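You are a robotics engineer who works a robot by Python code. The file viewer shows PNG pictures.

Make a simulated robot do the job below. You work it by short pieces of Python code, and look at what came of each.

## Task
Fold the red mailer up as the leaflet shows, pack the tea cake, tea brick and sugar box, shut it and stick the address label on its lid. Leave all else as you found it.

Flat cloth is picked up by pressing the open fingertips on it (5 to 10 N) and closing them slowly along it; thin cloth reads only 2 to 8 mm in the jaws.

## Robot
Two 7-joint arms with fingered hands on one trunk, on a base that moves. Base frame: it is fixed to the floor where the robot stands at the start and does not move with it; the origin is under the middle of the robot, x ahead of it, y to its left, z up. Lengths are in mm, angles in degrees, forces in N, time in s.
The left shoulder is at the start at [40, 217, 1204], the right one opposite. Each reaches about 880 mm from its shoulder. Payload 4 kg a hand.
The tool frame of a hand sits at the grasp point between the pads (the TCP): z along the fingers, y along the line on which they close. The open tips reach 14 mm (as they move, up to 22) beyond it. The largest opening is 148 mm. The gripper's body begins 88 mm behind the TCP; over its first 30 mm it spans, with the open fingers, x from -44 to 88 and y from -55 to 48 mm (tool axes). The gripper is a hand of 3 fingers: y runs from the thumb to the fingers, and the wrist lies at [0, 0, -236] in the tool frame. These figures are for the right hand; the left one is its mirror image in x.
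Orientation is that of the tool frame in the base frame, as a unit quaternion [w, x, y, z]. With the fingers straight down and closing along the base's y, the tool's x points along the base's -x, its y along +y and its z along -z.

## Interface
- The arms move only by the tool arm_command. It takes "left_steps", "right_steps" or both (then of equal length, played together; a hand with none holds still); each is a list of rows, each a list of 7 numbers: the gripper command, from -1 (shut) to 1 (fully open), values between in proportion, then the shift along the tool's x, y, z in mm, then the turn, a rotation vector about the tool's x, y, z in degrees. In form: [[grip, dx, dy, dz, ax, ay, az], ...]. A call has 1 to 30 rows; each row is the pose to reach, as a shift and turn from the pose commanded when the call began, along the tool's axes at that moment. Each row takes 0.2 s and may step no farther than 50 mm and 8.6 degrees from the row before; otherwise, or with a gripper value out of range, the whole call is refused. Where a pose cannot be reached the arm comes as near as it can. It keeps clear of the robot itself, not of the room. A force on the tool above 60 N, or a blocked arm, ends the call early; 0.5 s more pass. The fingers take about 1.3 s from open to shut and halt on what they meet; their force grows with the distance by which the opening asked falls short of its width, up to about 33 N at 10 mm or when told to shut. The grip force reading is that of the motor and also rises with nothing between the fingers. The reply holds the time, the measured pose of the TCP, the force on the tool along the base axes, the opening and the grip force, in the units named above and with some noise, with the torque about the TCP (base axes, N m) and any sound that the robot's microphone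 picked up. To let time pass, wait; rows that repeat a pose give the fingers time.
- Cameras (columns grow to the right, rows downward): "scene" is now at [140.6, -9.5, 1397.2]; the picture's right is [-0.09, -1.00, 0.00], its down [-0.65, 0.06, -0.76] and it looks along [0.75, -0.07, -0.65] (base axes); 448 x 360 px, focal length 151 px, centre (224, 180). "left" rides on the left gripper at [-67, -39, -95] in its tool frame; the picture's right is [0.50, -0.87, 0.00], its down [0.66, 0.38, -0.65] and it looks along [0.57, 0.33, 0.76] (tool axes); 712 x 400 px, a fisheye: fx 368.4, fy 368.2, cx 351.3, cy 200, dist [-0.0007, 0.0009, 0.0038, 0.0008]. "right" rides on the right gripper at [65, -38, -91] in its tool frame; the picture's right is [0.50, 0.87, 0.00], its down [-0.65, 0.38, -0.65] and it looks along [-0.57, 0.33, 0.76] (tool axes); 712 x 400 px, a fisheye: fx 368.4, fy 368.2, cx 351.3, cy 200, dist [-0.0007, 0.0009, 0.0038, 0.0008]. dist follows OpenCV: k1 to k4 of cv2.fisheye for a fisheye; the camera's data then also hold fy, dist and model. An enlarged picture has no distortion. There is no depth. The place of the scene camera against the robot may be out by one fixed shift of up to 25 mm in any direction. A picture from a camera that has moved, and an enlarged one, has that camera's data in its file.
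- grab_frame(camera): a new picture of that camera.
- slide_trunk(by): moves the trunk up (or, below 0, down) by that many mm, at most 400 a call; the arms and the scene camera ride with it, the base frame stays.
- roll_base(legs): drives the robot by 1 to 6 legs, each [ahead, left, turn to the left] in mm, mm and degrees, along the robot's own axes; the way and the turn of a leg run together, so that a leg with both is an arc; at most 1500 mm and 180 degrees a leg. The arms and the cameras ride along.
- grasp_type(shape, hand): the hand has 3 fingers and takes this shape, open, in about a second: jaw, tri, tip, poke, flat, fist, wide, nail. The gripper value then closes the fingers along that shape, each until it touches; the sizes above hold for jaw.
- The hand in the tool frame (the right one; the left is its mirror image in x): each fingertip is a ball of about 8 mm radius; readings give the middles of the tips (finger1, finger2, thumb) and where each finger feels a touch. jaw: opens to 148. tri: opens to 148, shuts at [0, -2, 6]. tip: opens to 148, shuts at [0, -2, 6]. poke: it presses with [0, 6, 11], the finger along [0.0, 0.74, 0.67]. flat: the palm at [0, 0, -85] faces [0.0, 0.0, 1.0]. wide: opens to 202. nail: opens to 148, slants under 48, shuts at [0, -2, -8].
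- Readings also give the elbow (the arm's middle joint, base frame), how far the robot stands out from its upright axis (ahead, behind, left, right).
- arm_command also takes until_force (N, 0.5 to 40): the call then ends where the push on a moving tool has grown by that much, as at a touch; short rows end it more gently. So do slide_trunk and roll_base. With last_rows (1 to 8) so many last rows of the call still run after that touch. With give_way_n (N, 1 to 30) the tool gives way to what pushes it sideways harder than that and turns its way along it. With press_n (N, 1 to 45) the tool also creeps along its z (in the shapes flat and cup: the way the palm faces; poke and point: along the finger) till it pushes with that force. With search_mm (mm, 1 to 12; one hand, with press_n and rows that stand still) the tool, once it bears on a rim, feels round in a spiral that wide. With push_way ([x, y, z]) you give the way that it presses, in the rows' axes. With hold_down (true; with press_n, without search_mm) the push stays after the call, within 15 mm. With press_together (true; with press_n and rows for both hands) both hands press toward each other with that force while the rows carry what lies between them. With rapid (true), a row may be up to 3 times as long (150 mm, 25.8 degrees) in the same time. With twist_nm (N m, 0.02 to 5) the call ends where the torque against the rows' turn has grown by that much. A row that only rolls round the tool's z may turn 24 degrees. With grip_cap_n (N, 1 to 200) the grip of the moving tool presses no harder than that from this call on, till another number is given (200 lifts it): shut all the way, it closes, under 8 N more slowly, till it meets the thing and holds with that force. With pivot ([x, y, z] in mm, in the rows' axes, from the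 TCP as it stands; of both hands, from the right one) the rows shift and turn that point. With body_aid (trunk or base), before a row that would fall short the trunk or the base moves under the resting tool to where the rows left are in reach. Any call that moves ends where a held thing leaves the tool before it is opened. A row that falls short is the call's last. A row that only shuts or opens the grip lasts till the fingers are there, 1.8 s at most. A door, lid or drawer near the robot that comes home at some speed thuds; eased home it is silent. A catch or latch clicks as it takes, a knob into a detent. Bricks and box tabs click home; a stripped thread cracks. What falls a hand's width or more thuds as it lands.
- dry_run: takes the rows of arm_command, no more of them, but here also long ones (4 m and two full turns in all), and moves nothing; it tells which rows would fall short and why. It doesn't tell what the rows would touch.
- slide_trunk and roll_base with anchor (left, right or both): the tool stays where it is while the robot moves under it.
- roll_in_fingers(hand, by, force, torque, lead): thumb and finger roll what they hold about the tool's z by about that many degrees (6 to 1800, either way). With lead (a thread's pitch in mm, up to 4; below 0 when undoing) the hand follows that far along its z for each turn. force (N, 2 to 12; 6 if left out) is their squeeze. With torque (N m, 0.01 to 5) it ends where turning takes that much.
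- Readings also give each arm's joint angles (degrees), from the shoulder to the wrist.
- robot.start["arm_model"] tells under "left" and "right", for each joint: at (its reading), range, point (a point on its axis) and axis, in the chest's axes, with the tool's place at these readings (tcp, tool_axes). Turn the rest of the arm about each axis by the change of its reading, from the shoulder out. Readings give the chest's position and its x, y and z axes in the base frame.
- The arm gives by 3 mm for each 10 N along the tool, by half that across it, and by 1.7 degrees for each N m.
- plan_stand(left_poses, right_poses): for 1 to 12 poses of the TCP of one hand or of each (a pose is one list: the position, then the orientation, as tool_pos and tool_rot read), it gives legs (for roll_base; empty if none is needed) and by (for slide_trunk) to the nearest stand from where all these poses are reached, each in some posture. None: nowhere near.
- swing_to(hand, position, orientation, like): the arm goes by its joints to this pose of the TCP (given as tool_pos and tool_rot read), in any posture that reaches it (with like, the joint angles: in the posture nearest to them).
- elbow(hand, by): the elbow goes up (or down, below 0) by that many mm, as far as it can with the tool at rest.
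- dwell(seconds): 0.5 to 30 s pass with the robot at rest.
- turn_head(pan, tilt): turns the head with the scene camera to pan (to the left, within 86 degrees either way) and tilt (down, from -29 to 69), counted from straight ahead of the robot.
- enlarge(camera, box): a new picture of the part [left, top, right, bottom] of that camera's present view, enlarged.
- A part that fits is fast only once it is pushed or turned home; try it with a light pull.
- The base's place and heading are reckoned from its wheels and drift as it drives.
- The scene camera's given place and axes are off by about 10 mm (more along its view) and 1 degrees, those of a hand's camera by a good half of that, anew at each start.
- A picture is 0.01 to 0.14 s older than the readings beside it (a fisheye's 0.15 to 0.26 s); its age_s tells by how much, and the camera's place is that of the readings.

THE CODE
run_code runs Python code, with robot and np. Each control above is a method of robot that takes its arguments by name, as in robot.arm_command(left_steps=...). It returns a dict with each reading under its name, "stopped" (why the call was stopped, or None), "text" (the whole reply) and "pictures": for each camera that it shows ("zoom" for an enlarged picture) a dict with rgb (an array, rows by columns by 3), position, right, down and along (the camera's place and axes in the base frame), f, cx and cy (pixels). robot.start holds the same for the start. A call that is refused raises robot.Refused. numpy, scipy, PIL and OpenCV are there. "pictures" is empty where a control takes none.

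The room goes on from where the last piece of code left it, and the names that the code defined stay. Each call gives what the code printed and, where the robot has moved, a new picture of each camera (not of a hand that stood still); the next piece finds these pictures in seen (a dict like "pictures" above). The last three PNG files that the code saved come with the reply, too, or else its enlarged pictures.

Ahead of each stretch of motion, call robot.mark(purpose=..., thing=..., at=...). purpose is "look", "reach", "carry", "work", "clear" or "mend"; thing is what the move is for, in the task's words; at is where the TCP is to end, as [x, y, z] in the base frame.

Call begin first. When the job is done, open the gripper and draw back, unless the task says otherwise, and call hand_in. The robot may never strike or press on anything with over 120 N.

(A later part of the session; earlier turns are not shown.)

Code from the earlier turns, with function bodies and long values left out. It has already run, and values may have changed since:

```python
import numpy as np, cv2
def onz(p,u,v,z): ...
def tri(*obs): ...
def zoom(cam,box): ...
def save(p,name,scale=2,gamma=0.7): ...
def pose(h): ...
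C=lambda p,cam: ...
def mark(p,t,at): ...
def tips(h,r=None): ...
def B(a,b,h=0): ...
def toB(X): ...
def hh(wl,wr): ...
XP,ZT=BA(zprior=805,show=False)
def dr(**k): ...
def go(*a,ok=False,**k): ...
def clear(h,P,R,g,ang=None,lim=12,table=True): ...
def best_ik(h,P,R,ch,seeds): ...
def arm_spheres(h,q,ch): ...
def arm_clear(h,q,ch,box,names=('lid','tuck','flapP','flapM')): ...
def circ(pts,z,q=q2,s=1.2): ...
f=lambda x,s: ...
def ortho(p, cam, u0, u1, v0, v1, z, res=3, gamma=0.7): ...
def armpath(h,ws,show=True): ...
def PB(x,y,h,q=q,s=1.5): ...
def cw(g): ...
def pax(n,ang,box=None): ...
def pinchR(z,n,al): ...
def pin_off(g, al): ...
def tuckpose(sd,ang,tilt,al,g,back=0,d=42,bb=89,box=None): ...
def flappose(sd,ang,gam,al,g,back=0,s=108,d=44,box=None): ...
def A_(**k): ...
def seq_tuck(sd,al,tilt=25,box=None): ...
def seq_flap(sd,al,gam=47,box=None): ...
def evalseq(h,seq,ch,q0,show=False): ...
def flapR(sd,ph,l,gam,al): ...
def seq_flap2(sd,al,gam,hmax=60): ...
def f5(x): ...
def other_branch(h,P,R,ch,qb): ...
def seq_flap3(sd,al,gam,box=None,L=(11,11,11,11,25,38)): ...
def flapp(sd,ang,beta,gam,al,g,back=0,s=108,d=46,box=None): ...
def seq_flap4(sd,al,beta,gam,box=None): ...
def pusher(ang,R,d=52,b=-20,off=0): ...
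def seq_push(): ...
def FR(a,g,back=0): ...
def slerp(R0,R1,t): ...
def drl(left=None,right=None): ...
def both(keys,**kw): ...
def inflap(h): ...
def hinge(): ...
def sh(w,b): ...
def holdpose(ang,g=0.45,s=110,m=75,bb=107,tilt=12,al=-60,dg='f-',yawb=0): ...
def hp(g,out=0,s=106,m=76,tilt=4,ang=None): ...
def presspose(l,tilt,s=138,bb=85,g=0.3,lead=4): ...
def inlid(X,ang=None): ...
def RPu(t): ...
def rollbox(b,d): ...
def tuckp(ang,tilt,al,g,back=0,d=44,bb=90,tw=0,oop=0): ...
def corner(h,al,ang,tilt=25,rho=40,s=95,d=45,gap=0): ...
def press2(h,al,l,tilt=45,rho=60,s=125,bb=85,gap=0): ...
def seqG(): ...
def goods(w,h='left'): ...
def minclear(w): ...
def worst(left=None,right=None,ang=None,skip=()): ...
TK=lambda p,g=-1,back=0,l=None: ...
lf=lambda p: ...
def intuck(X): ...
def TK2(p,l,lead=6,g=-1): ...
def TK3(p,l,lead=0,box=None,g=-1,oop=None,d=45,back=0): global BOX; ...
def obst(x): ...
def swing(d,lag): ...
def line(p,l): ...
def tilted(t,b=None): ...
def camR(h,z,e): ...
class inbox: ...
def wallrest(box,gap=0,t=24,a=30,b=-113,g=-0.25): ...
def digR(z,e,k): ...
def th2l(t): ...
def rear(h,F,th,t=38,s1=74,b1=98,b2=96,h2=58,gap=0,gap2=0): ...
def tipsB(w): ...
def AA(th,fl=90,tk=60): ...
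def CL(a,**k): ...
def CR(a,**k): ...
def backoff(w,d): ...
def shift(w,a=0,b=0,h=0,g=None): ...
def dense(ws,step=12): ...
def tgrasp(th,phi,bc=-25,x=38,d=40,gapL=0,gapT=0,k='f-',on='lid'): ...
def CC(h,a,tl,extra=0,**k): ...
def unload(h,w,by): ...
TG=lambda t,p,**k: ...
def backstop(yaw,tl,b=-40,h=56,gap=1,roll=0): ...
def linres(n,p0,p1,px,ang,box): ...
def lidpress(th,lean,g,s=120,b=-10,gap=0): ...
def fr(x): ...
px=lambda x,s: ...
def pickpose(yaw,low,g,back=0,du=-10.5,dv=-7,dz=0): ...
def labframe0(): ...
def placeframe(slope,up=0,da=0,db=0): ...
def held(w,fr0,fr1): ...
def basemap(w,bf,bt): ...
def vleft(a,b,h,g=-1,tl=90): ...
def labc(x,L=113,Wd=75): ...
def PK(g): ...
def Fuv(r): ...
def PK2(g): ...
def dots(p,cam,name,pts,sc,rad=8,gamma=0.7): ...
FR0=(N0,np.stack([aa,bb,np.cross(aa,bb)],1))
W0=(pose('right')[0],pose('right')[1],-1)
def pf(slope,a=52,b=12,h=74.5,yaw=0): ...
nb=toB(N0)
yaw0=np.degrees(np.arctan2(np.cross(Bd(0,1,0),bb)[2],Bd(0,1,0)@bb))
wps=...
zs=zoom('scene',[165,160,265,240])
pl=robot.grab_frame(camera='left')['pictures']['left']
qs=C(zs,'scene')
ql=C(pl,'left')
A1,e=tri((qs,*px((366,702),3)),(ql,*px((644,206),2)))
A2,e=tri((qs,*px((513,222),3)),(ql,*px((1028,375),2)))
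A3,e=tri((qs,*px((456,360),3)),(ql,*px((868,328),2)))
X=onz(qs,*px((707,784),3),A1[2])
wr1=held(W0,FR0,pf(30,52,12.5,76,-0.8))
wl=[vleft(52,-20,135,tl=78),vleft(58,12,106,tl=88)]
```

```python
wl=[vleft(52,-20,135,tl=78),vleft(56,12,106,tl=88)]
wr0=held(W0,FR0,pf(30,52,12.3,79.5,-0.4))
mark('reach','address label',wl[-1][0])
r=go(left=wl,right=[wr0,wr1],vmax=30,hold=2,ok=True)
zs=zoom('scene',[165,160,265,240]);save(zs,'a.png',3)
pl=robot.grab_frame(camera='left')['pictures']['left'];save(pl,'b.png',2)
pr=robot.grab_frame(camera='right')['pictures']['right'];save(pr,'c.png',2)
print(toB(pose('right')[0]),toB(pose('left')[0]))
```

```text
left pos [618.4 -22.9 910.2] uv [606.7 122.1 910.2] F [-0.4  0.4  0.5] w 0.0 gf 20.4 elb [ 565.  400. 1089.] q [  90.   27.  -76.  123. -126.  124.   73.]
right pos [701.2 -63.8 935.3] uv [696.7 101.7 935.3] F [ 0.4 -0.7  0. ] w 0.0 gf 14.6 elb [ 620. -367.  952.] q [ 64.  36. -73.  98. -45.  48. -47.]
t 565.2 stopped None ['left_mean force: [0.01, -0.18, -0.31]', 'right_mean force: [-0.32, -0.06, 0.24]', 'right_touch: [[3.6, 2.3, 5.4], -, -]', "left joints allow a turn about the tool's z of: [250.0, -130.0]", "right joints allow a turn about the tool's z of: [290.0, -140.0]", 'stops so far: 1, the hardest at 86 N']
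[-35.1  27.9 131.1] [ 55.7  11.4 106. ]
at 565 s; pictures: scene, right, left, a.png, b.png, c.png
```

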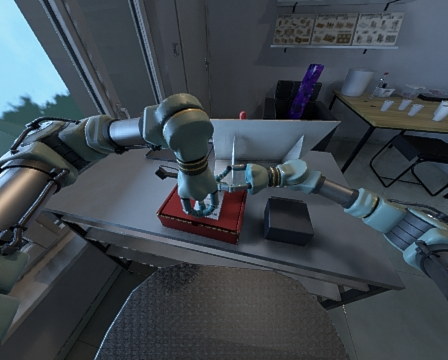

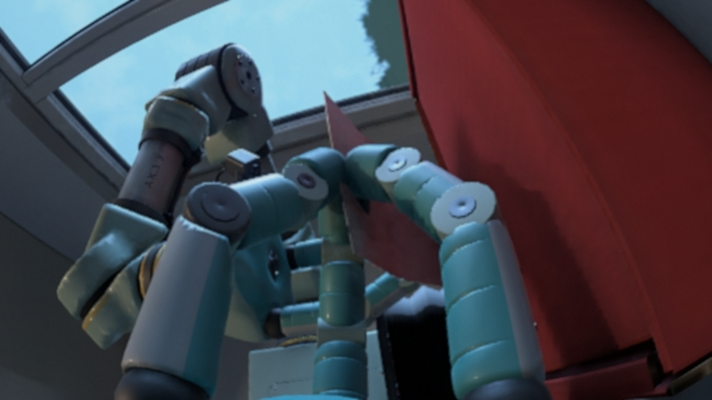

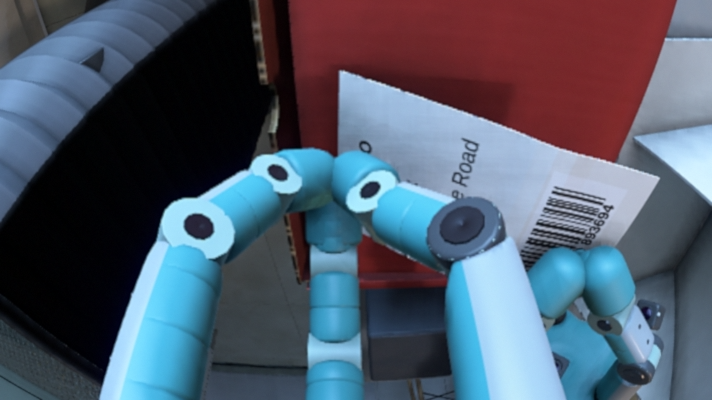

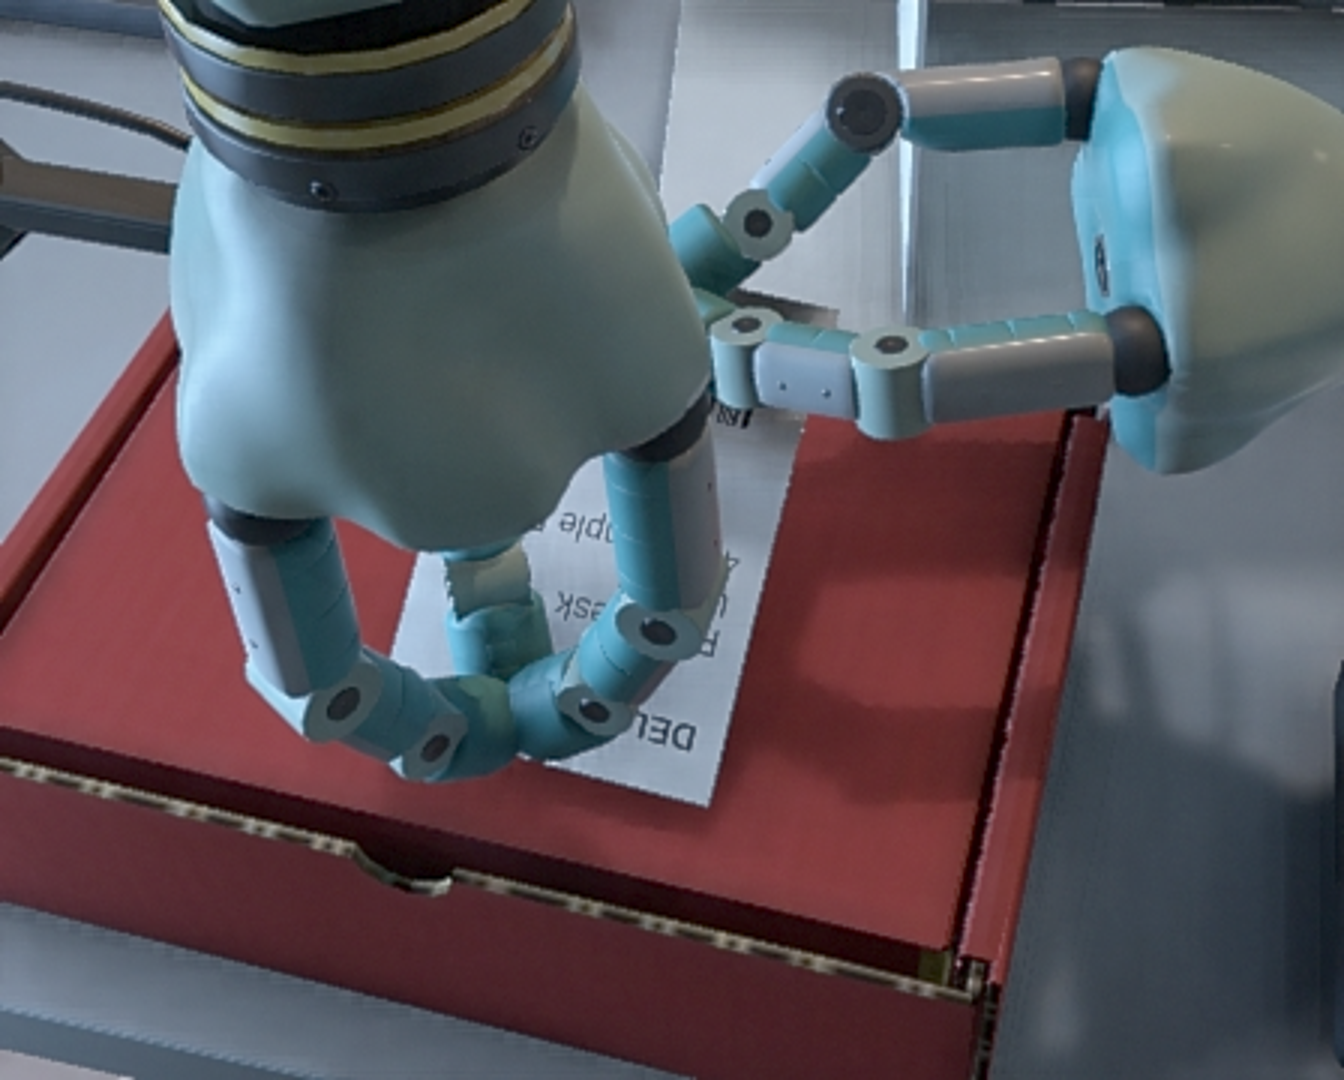

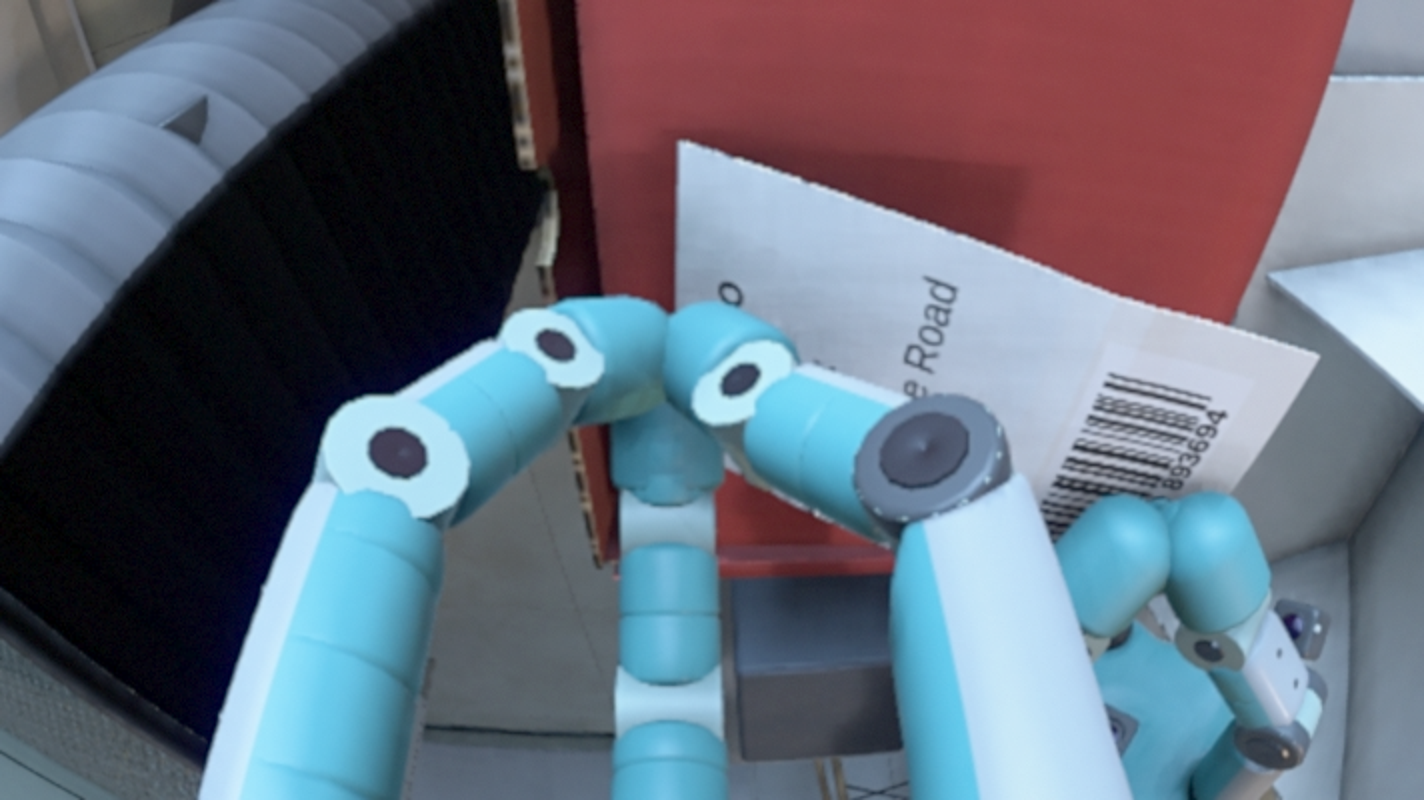

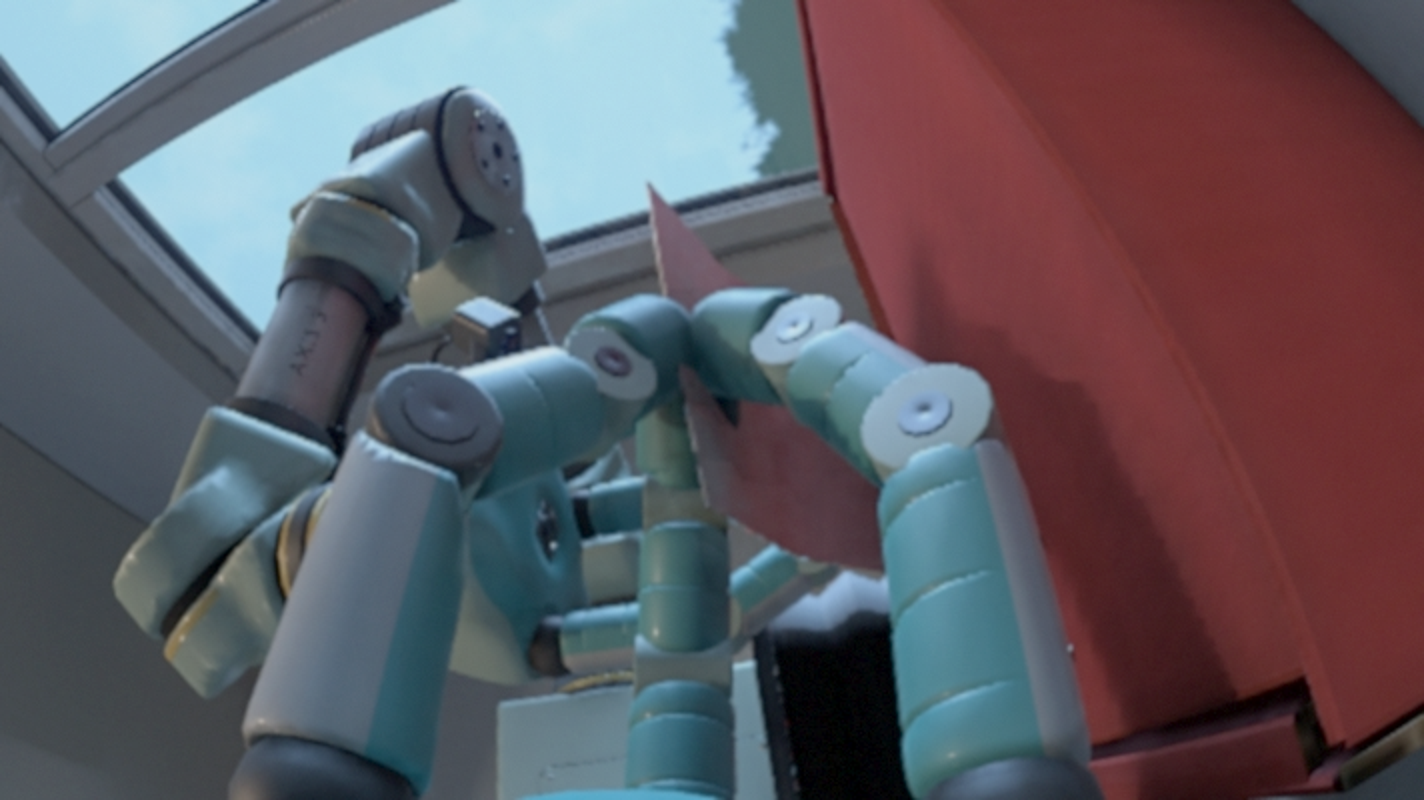

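```python
ql=C(pl,'left');qs=C(zs,'scene')
for h in (74.5,77,79.5):print(h,[toB(onz(ql,*px(p_,2),ZT+h)).round(1) for p_ in [(679,141),(676,305)]],toB(onz(qs,*px((709,806),3),ZT+h)).round(1))
print('lid front',[toB(onz(ql,*px(p_,2),ZT+73.5)).round(1) for p_ in [(579,0),(589,170),(602,295)]])
print('lid rear',[toB(onz(ql,*px(p_,2),ZT+78.2)).round(1) for p_ in [(1354,0),(1290,190),(1236,320)]])
print('lid right',[toB(onz(ql,*px(p_,2),ZT+74.5)).round(1) for p_ in [(730,545),(880,544)]])
print([toB(t).round(1) for t in tips('left')])
```

```text
74.5 [array([ 56.4, -20.5,  74.5]), array([57.1, 15.7, 74.5])] [49.7 50.2 74.5]
77 [array([ 56.4, -21.6,  77. ]), array([57.1, 13.9, 77. ])] [51.2 50.8 77. ]
79.5 [array([ 56.4, -22.6,  79.5]), array([57. , 12.1, 79.5])] [52.7 51.3 79.5]
lid front [array([ 72.8, -46.5,  73.5]), array([ 72.9, -14.4,  73.5]), array([72.3, 13.9, 73.5])]
lid rear [array([-75.3, -70.1,  78.2]), array([-76.3, -24.9,  78.2]), array([-78.2,  11.6,  78.2])]
lid right [array([42.7, 99.2, 74.5]), array([ -1.4, 100.2,  74.5])]
[array([61.5,  8. , 98.6]), array([56.9, 17.8, 99.9]), array([51.8,  8.8, 99.7])]
at 565 s; pictures: none, as the robot has not moved
```

```python
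wr2=shift(wr1,0,-3,-3.5,-1)
print(toB(wr1[0]),toB(wr2[0]))
mark('work','address label',B(56,11,88))
L=[vleft(56,11.5,101,tl=88),vleft(56,11,96.5,tl=88)]+[vleft(56,11,h,tl=88) for h in np.linspace(95,84.5,8)]
Rr=[shift(wr1,0,-2.5,-1.5,-1),wr2]+[wr2]*8
r=go(left=L,right=Rr,until_force=2.5)
print(toB(pose('right')[0]),toB(pose('left')[0]))
zl=zoom('left',[240,40,680,330]);save(zl,'a.png',2)
```

```text
[-36.3  28.9 129.9] [-36.3  25.9 126.4]
left pos [619.  -23.2 890.7] uv [607.3 121.9 890.7] F [-0.4  0.7  1.5] w 0.0 gf 20.2 elb [ 566.  402. 1075.] q [  88.   28.  -78.  124. -128.  122.   74.]
right pos [703.1 -59.9 932.2] uv [697.7 105.9 932.2] F [-0.9  0.  -0.4] w 0.0 gf 14.0 elb [ 619. -365.  949.] q [ 64.  36. -73.  97. -45.  48. -47.]
t 567.5 stopped None ['right_touch: [[3.3, 2.1, 6.6], -, -]', "left joints allow a turn about the tool's z of: [260.0, -130.0]", "right joints allow a turn about the tool's z of: [290.0, -130.0]", 'stops so far: 1, the hardest at 86 N']
[-35.9  23.6 128. ] [55.1 11.5 86.5]
at 567 s; pictures: scene, right, left, a.png
```

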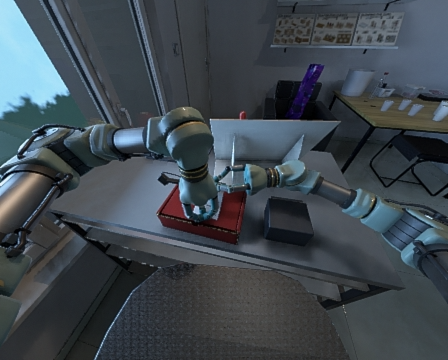

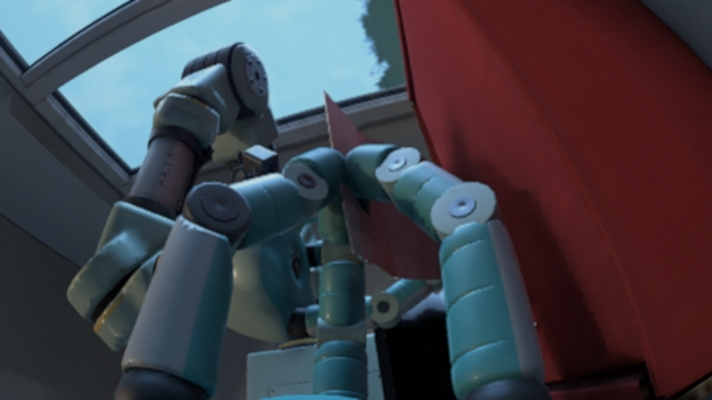

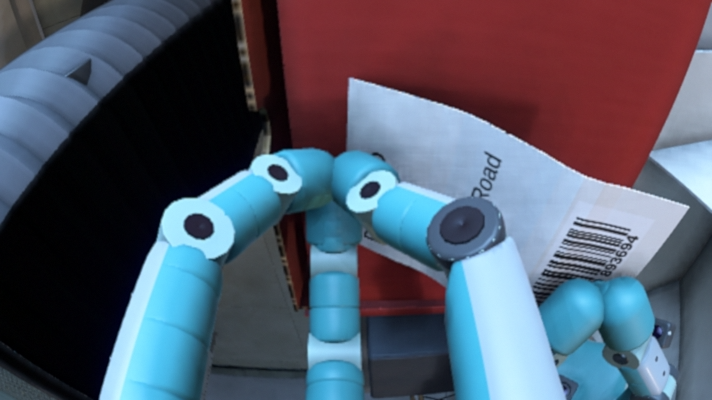

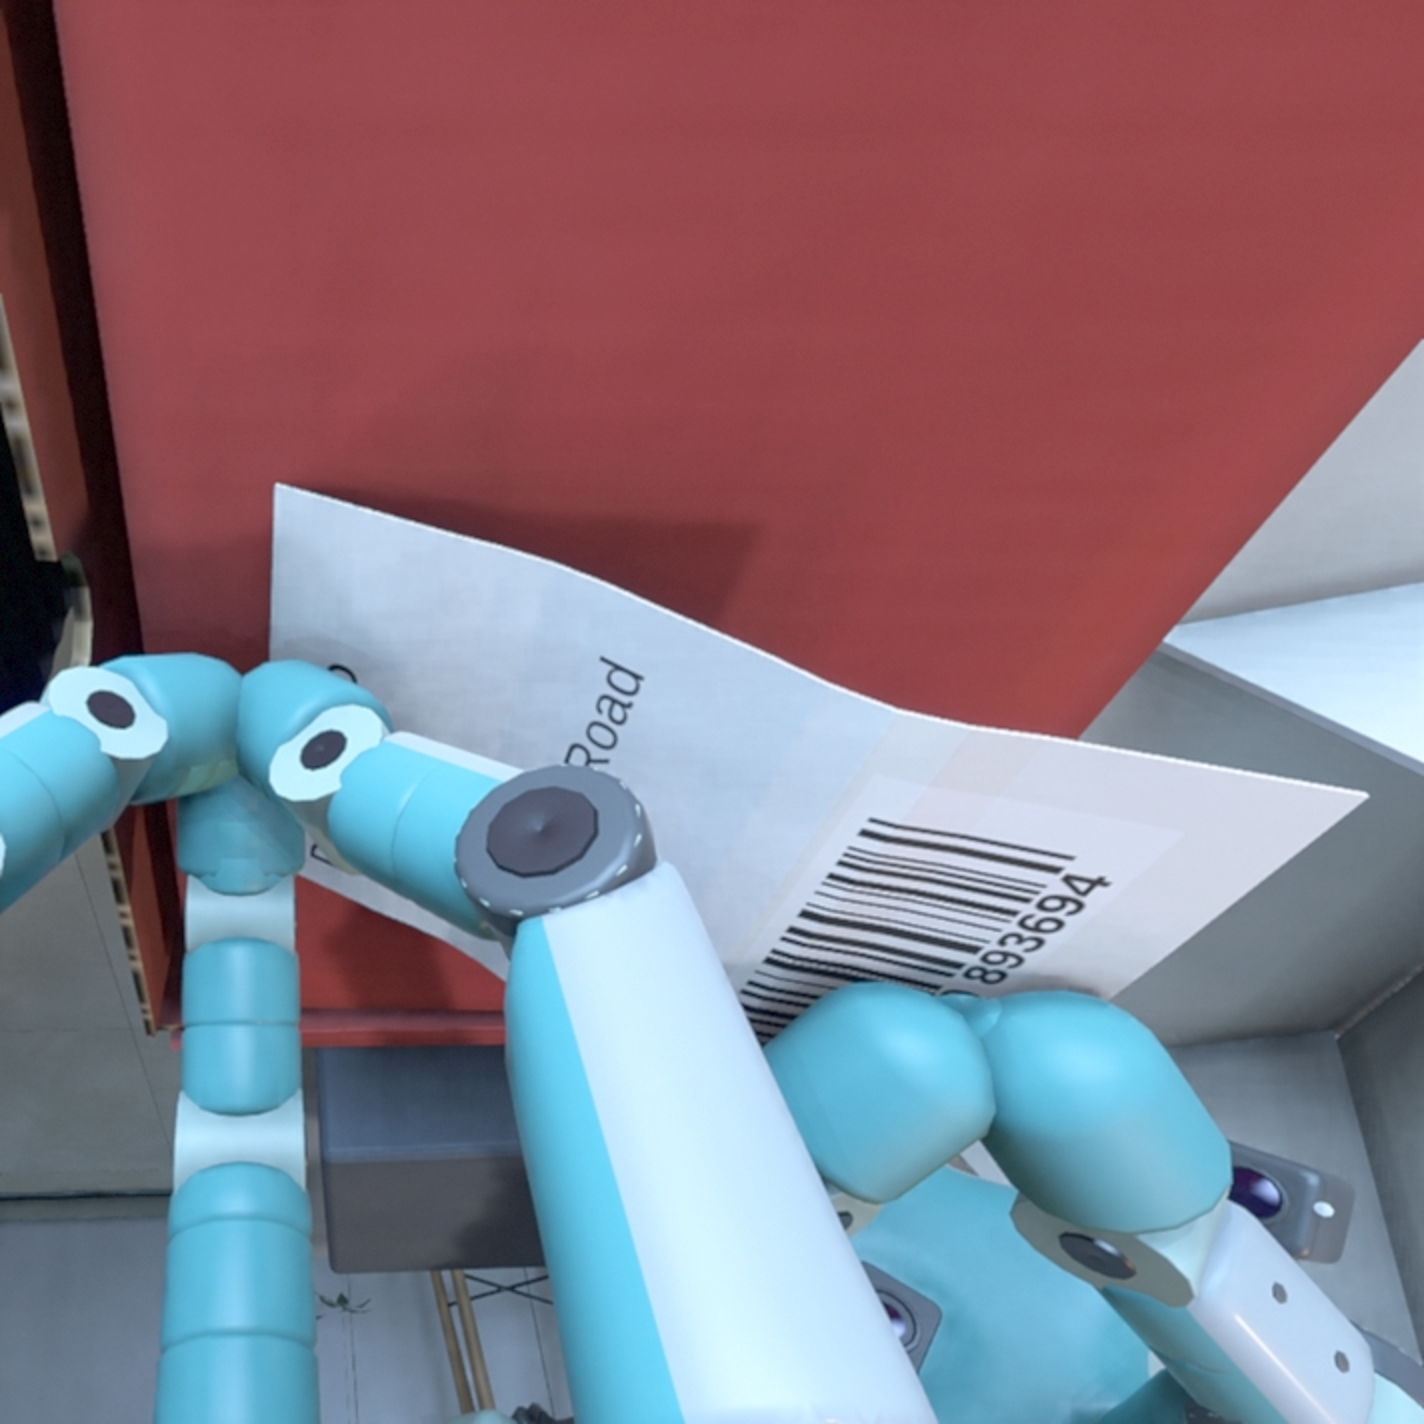

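```python
ql=C(zl,'left');print([toB(onz(ql,*px(p_,2),ZT+73.5)).round(1) for p_ in [(276,484),(270,660),(57,0),(143,650)]])
w1=shift(wr2,2,0,3,-0.89);w2=shift(wr2,2,0,6,-0.78)
print(clear('right',*w1,None,10),clear('right',*w2,None,10))
mark('clear','address label',w2[0])
r=go(right=[w1,w2,w2,w2],left=[vleft(56,11,h,tl=88) for h in (84.5,84.5,83.7,83)],hold=2,ok=True)
print(toB(pose('right')[0]),toB(pose('left')[0]))
zl=zoom('left',[240,40,680,330]);save(zl,'a.png',2)
```

```text
[array([ 52.2, -24.6,  73.5]), array([52.7,  3.1, 73.5]), array([ 72.6, -70.1,  73.5]), array([71.7,  1.4, 73.5])]
['lid-:f11=4', 'LABEL:wrist=18'] ['lid-:f11=4', 'LABEL:wrist=21']
left pos [618.9 -22.9 888.7] uv [607.1 122.2 888.7] F [ 0.8 -1.   3.7] w 0.0 gf 20.6 elb [ 563.  402. 1073.] q [  87.   28.  -78.  124. -128.  122.   74.]
right pos [701.5 -59.6 937.3] uv [696.  105.8 937.3] F [-0.2  0.3  0. ] w 16.5 gf 0.1 elb [ 620. -362.  953.] q [ 64.  36. -73.  98. -45.  47. -46.]
t 569.5 stopped None ['left_mean force: [0.07, -0.42, 2.26]', 'right_mean force: [-0.1, -0.07, -0.13]', 'right_touch: [[7.1, 7.6, 7.0], -, -]', "left joints allow a turn about the tool's z of: [260.0, -130.0]", "right joints allow a turn about the tool's z of: [290.0, -140.0]", 'stops so far: 1, the hardest at 86 N']
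[-34.3  23.8 133.1] [55.3 11.2 84.5]
at 569 s; pictures: scene, right, a.png
```

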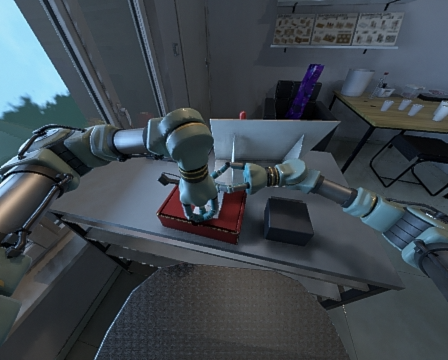

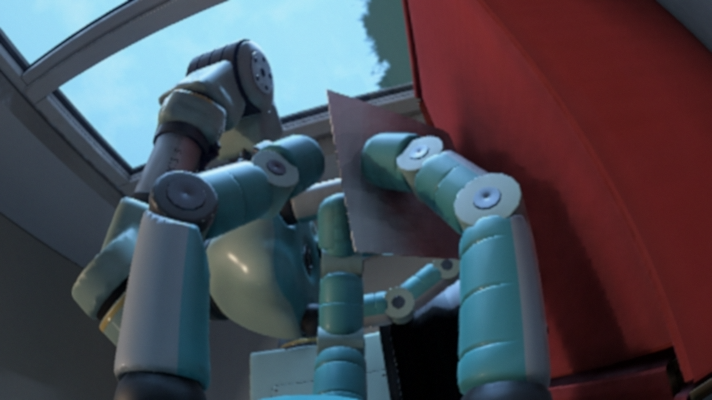

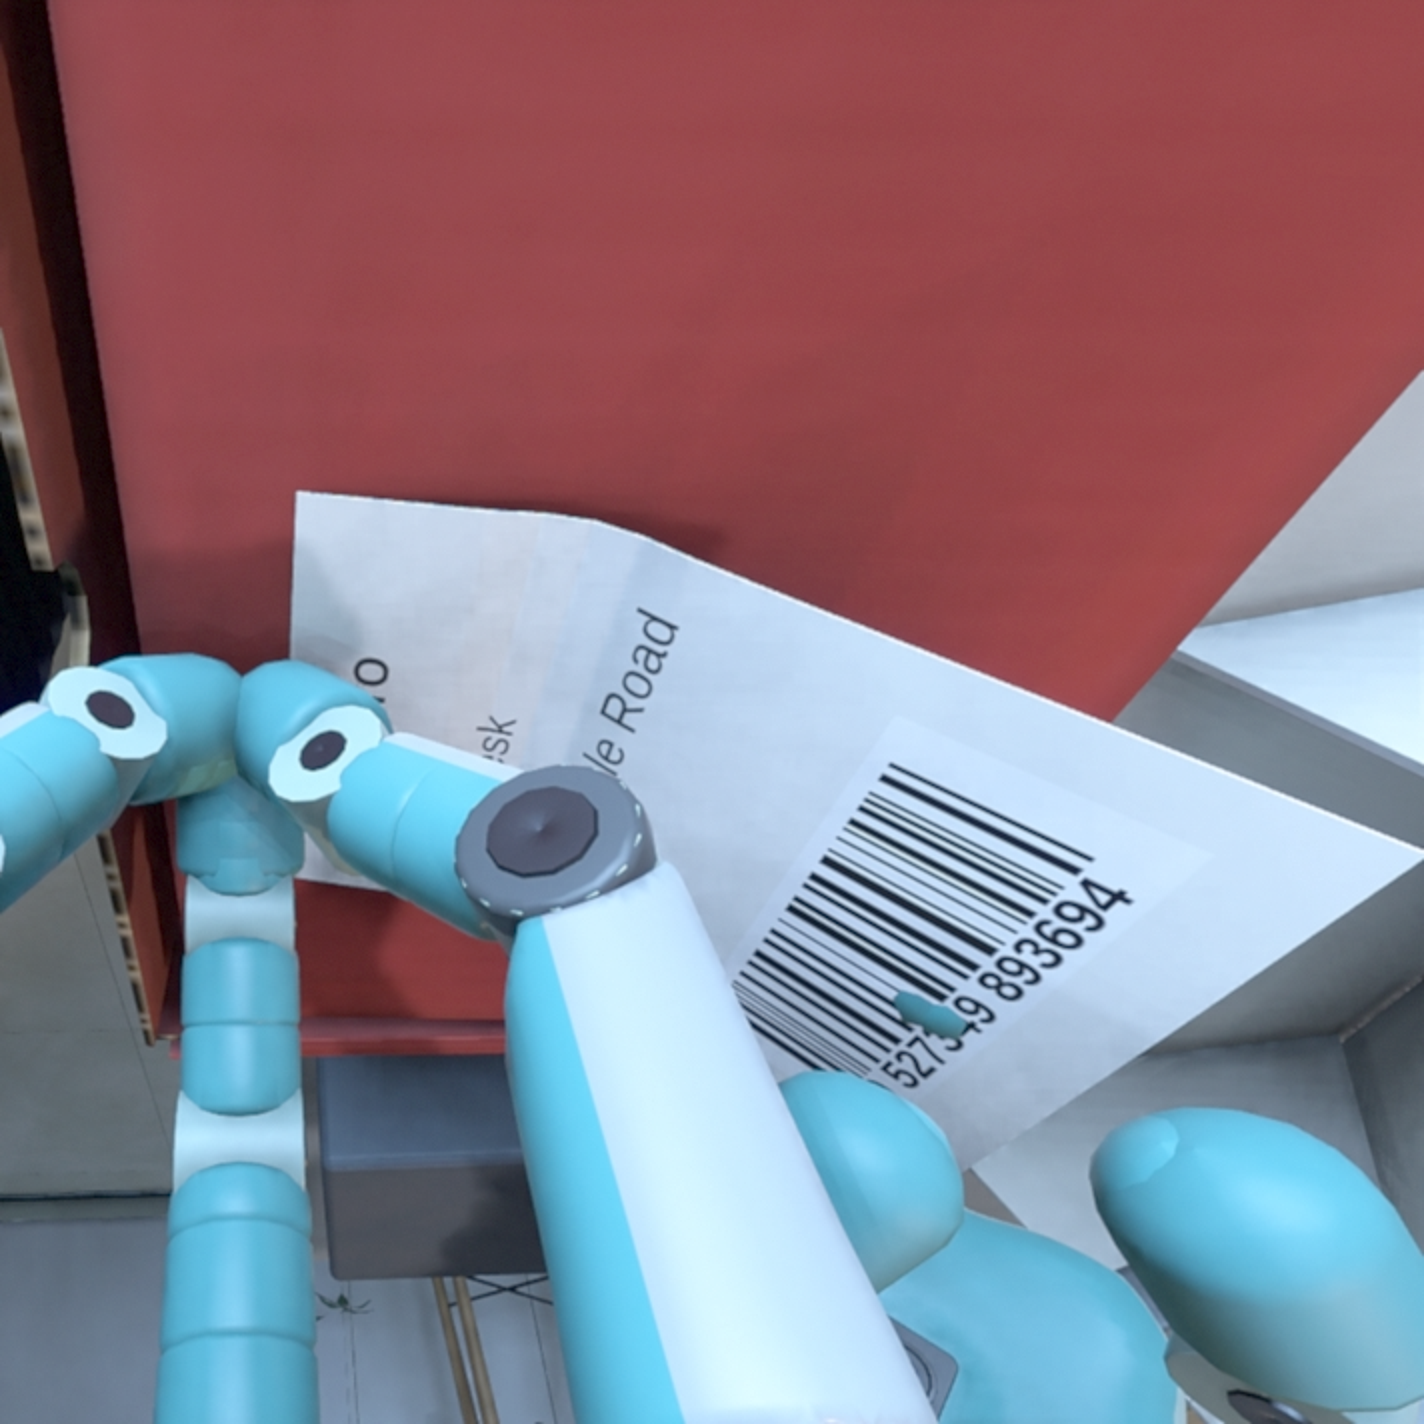

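```python
wps=[shift(w2,-10,2,1,-0.78),shift(w2,-22,7,3,-0.78),shift(w2,-34,18,7,-0.78)]
for w in wps:print(clear('right',*w,None,10))
print(dr(right=wps,vmax=8))
mark('clear','address label',wps[-1][0])
r=go(right=wps,vmax=8,hold=2,ok=True)
print(toB(pose('right')[0]),toB(pose('left')[0]))
zl=zoom('left',[240,0,680,330]);save(zl,'a.png',2)
```

```text
['lid-:f11=5', 'LABEL:wrist=23']
['back+:f11=8', 'lid-:f11=6']
[]
every row is in reach
right pos [727.5 -86.6 944.7] uv [727.6  85.6 944.7] F [ 0.7 -0.6  0.3] w 16.4 gf 0.0 elb [ 624. -367.  960.] q [ 65.  36. -72.  91. -45.  55. -51.]
t 571.3 stopped None ['left_mean force: [-0.29, 0.75, 2.29]', 'right_mean force: [-0.43, -0.13, 0.46]', 'right_touch: [[7.4, 6.1, 7.2], -, -]', "right joints allow a turn about the tool's z of: [290.0, -130.0]", 'stops so far: 1, the hardest at 86 N']
[-66.7  42.5 140.5] [55.4 11.3 84. ]
at 571 s; pictures: scene, right, a.png
```

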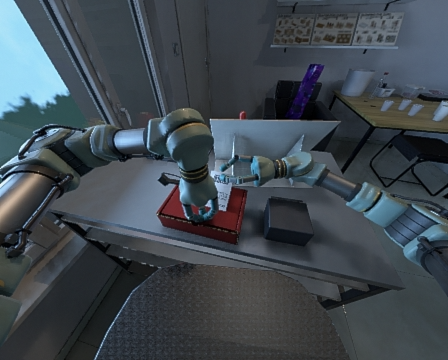

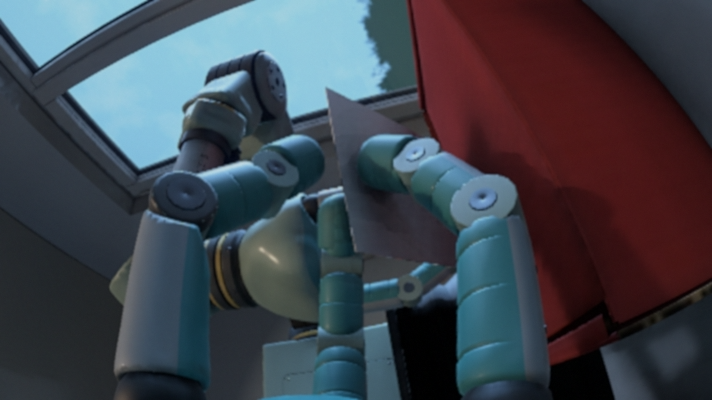

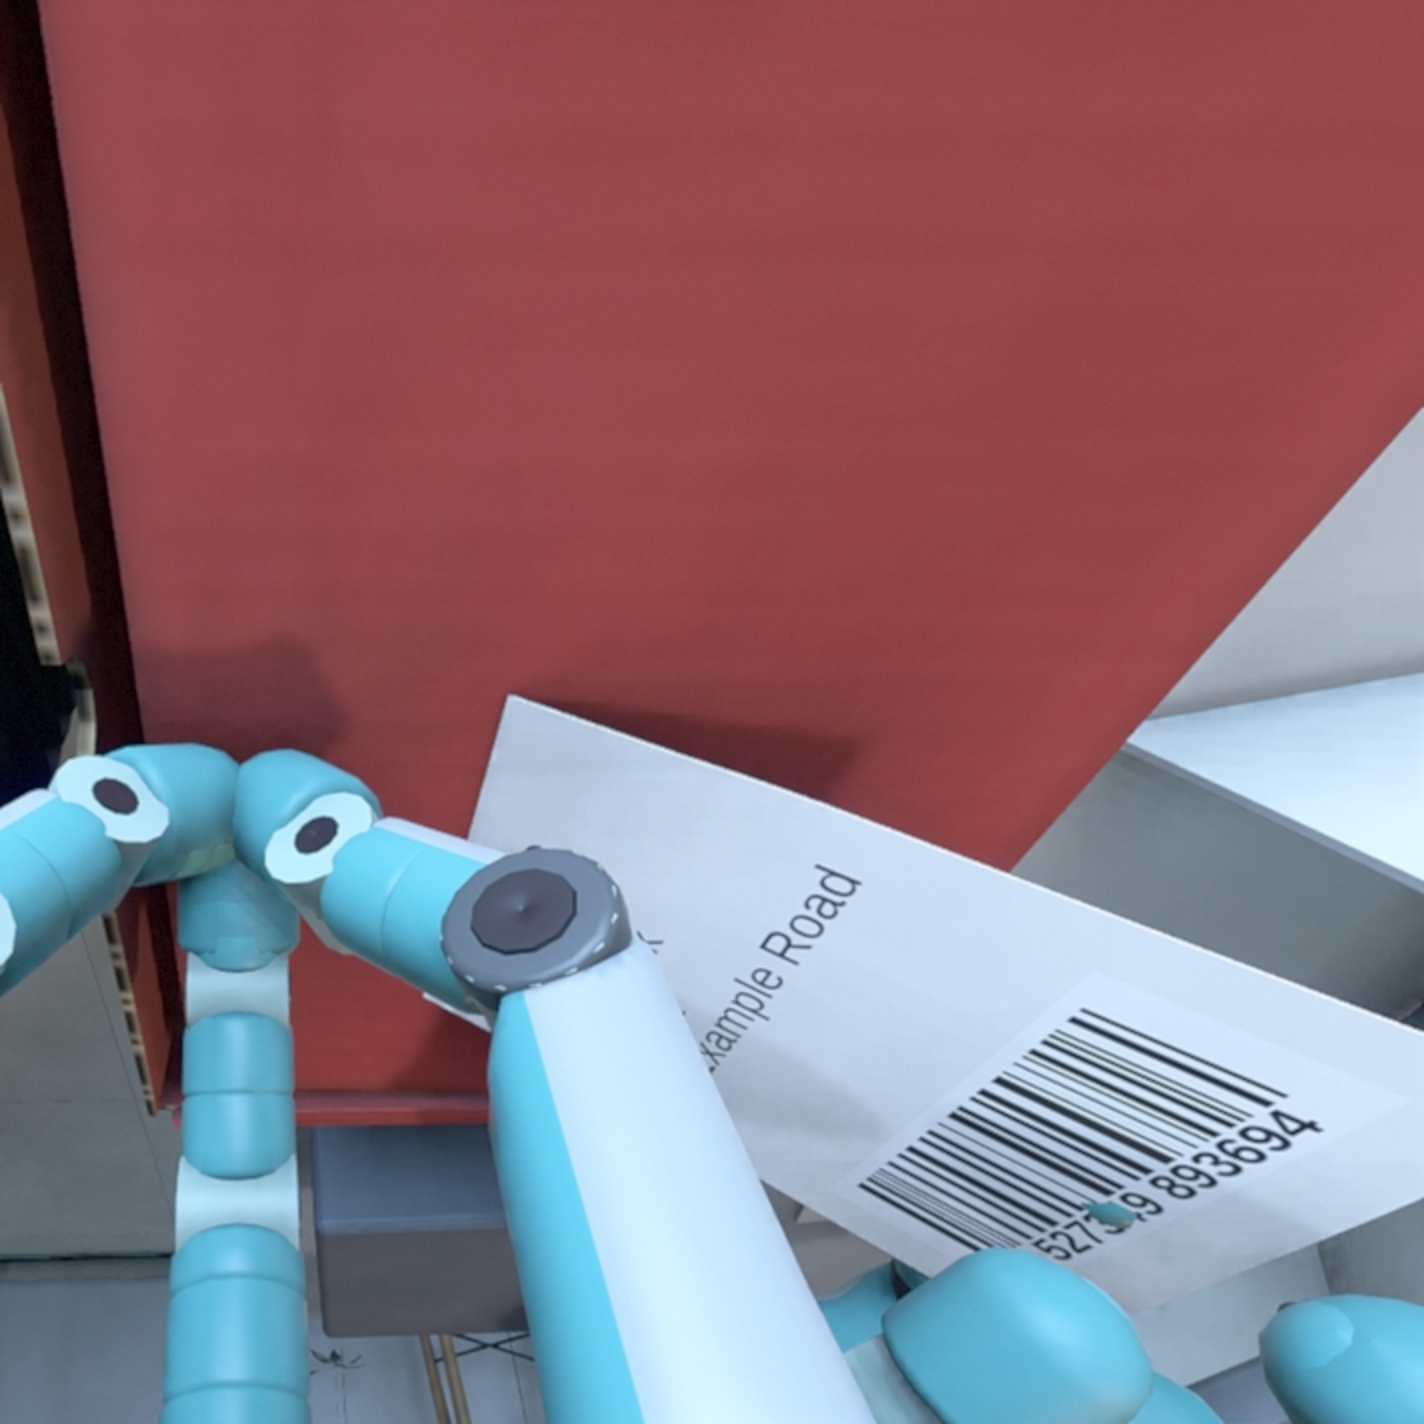

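```python
ql=C(zl,'left');print([toB(onz(ql,*px(p_,2),ZT+71.5)).round(1) for p_ in [(510,696),(424,995),(39,0),(142,735)]])
zs=zoom('scene',[190,160,260,230]);save(zs,'a.png',3)
zr=zoom('right',[290,60,490,300]);save(zr,'b.png',2)
pl=robot.grab_frame(camera='left')['pictures']['left'];save(pl,'c.png',2)
```

```text
[array([17.5, -9.3, 71.5]), array([19.7, 64.8, 71.5]), array([ 74.6, -79.6,  71.5]), array([73.3, -1.9, 71.5])]
at 571 s; pictures: a.png, b.png, c.png
```

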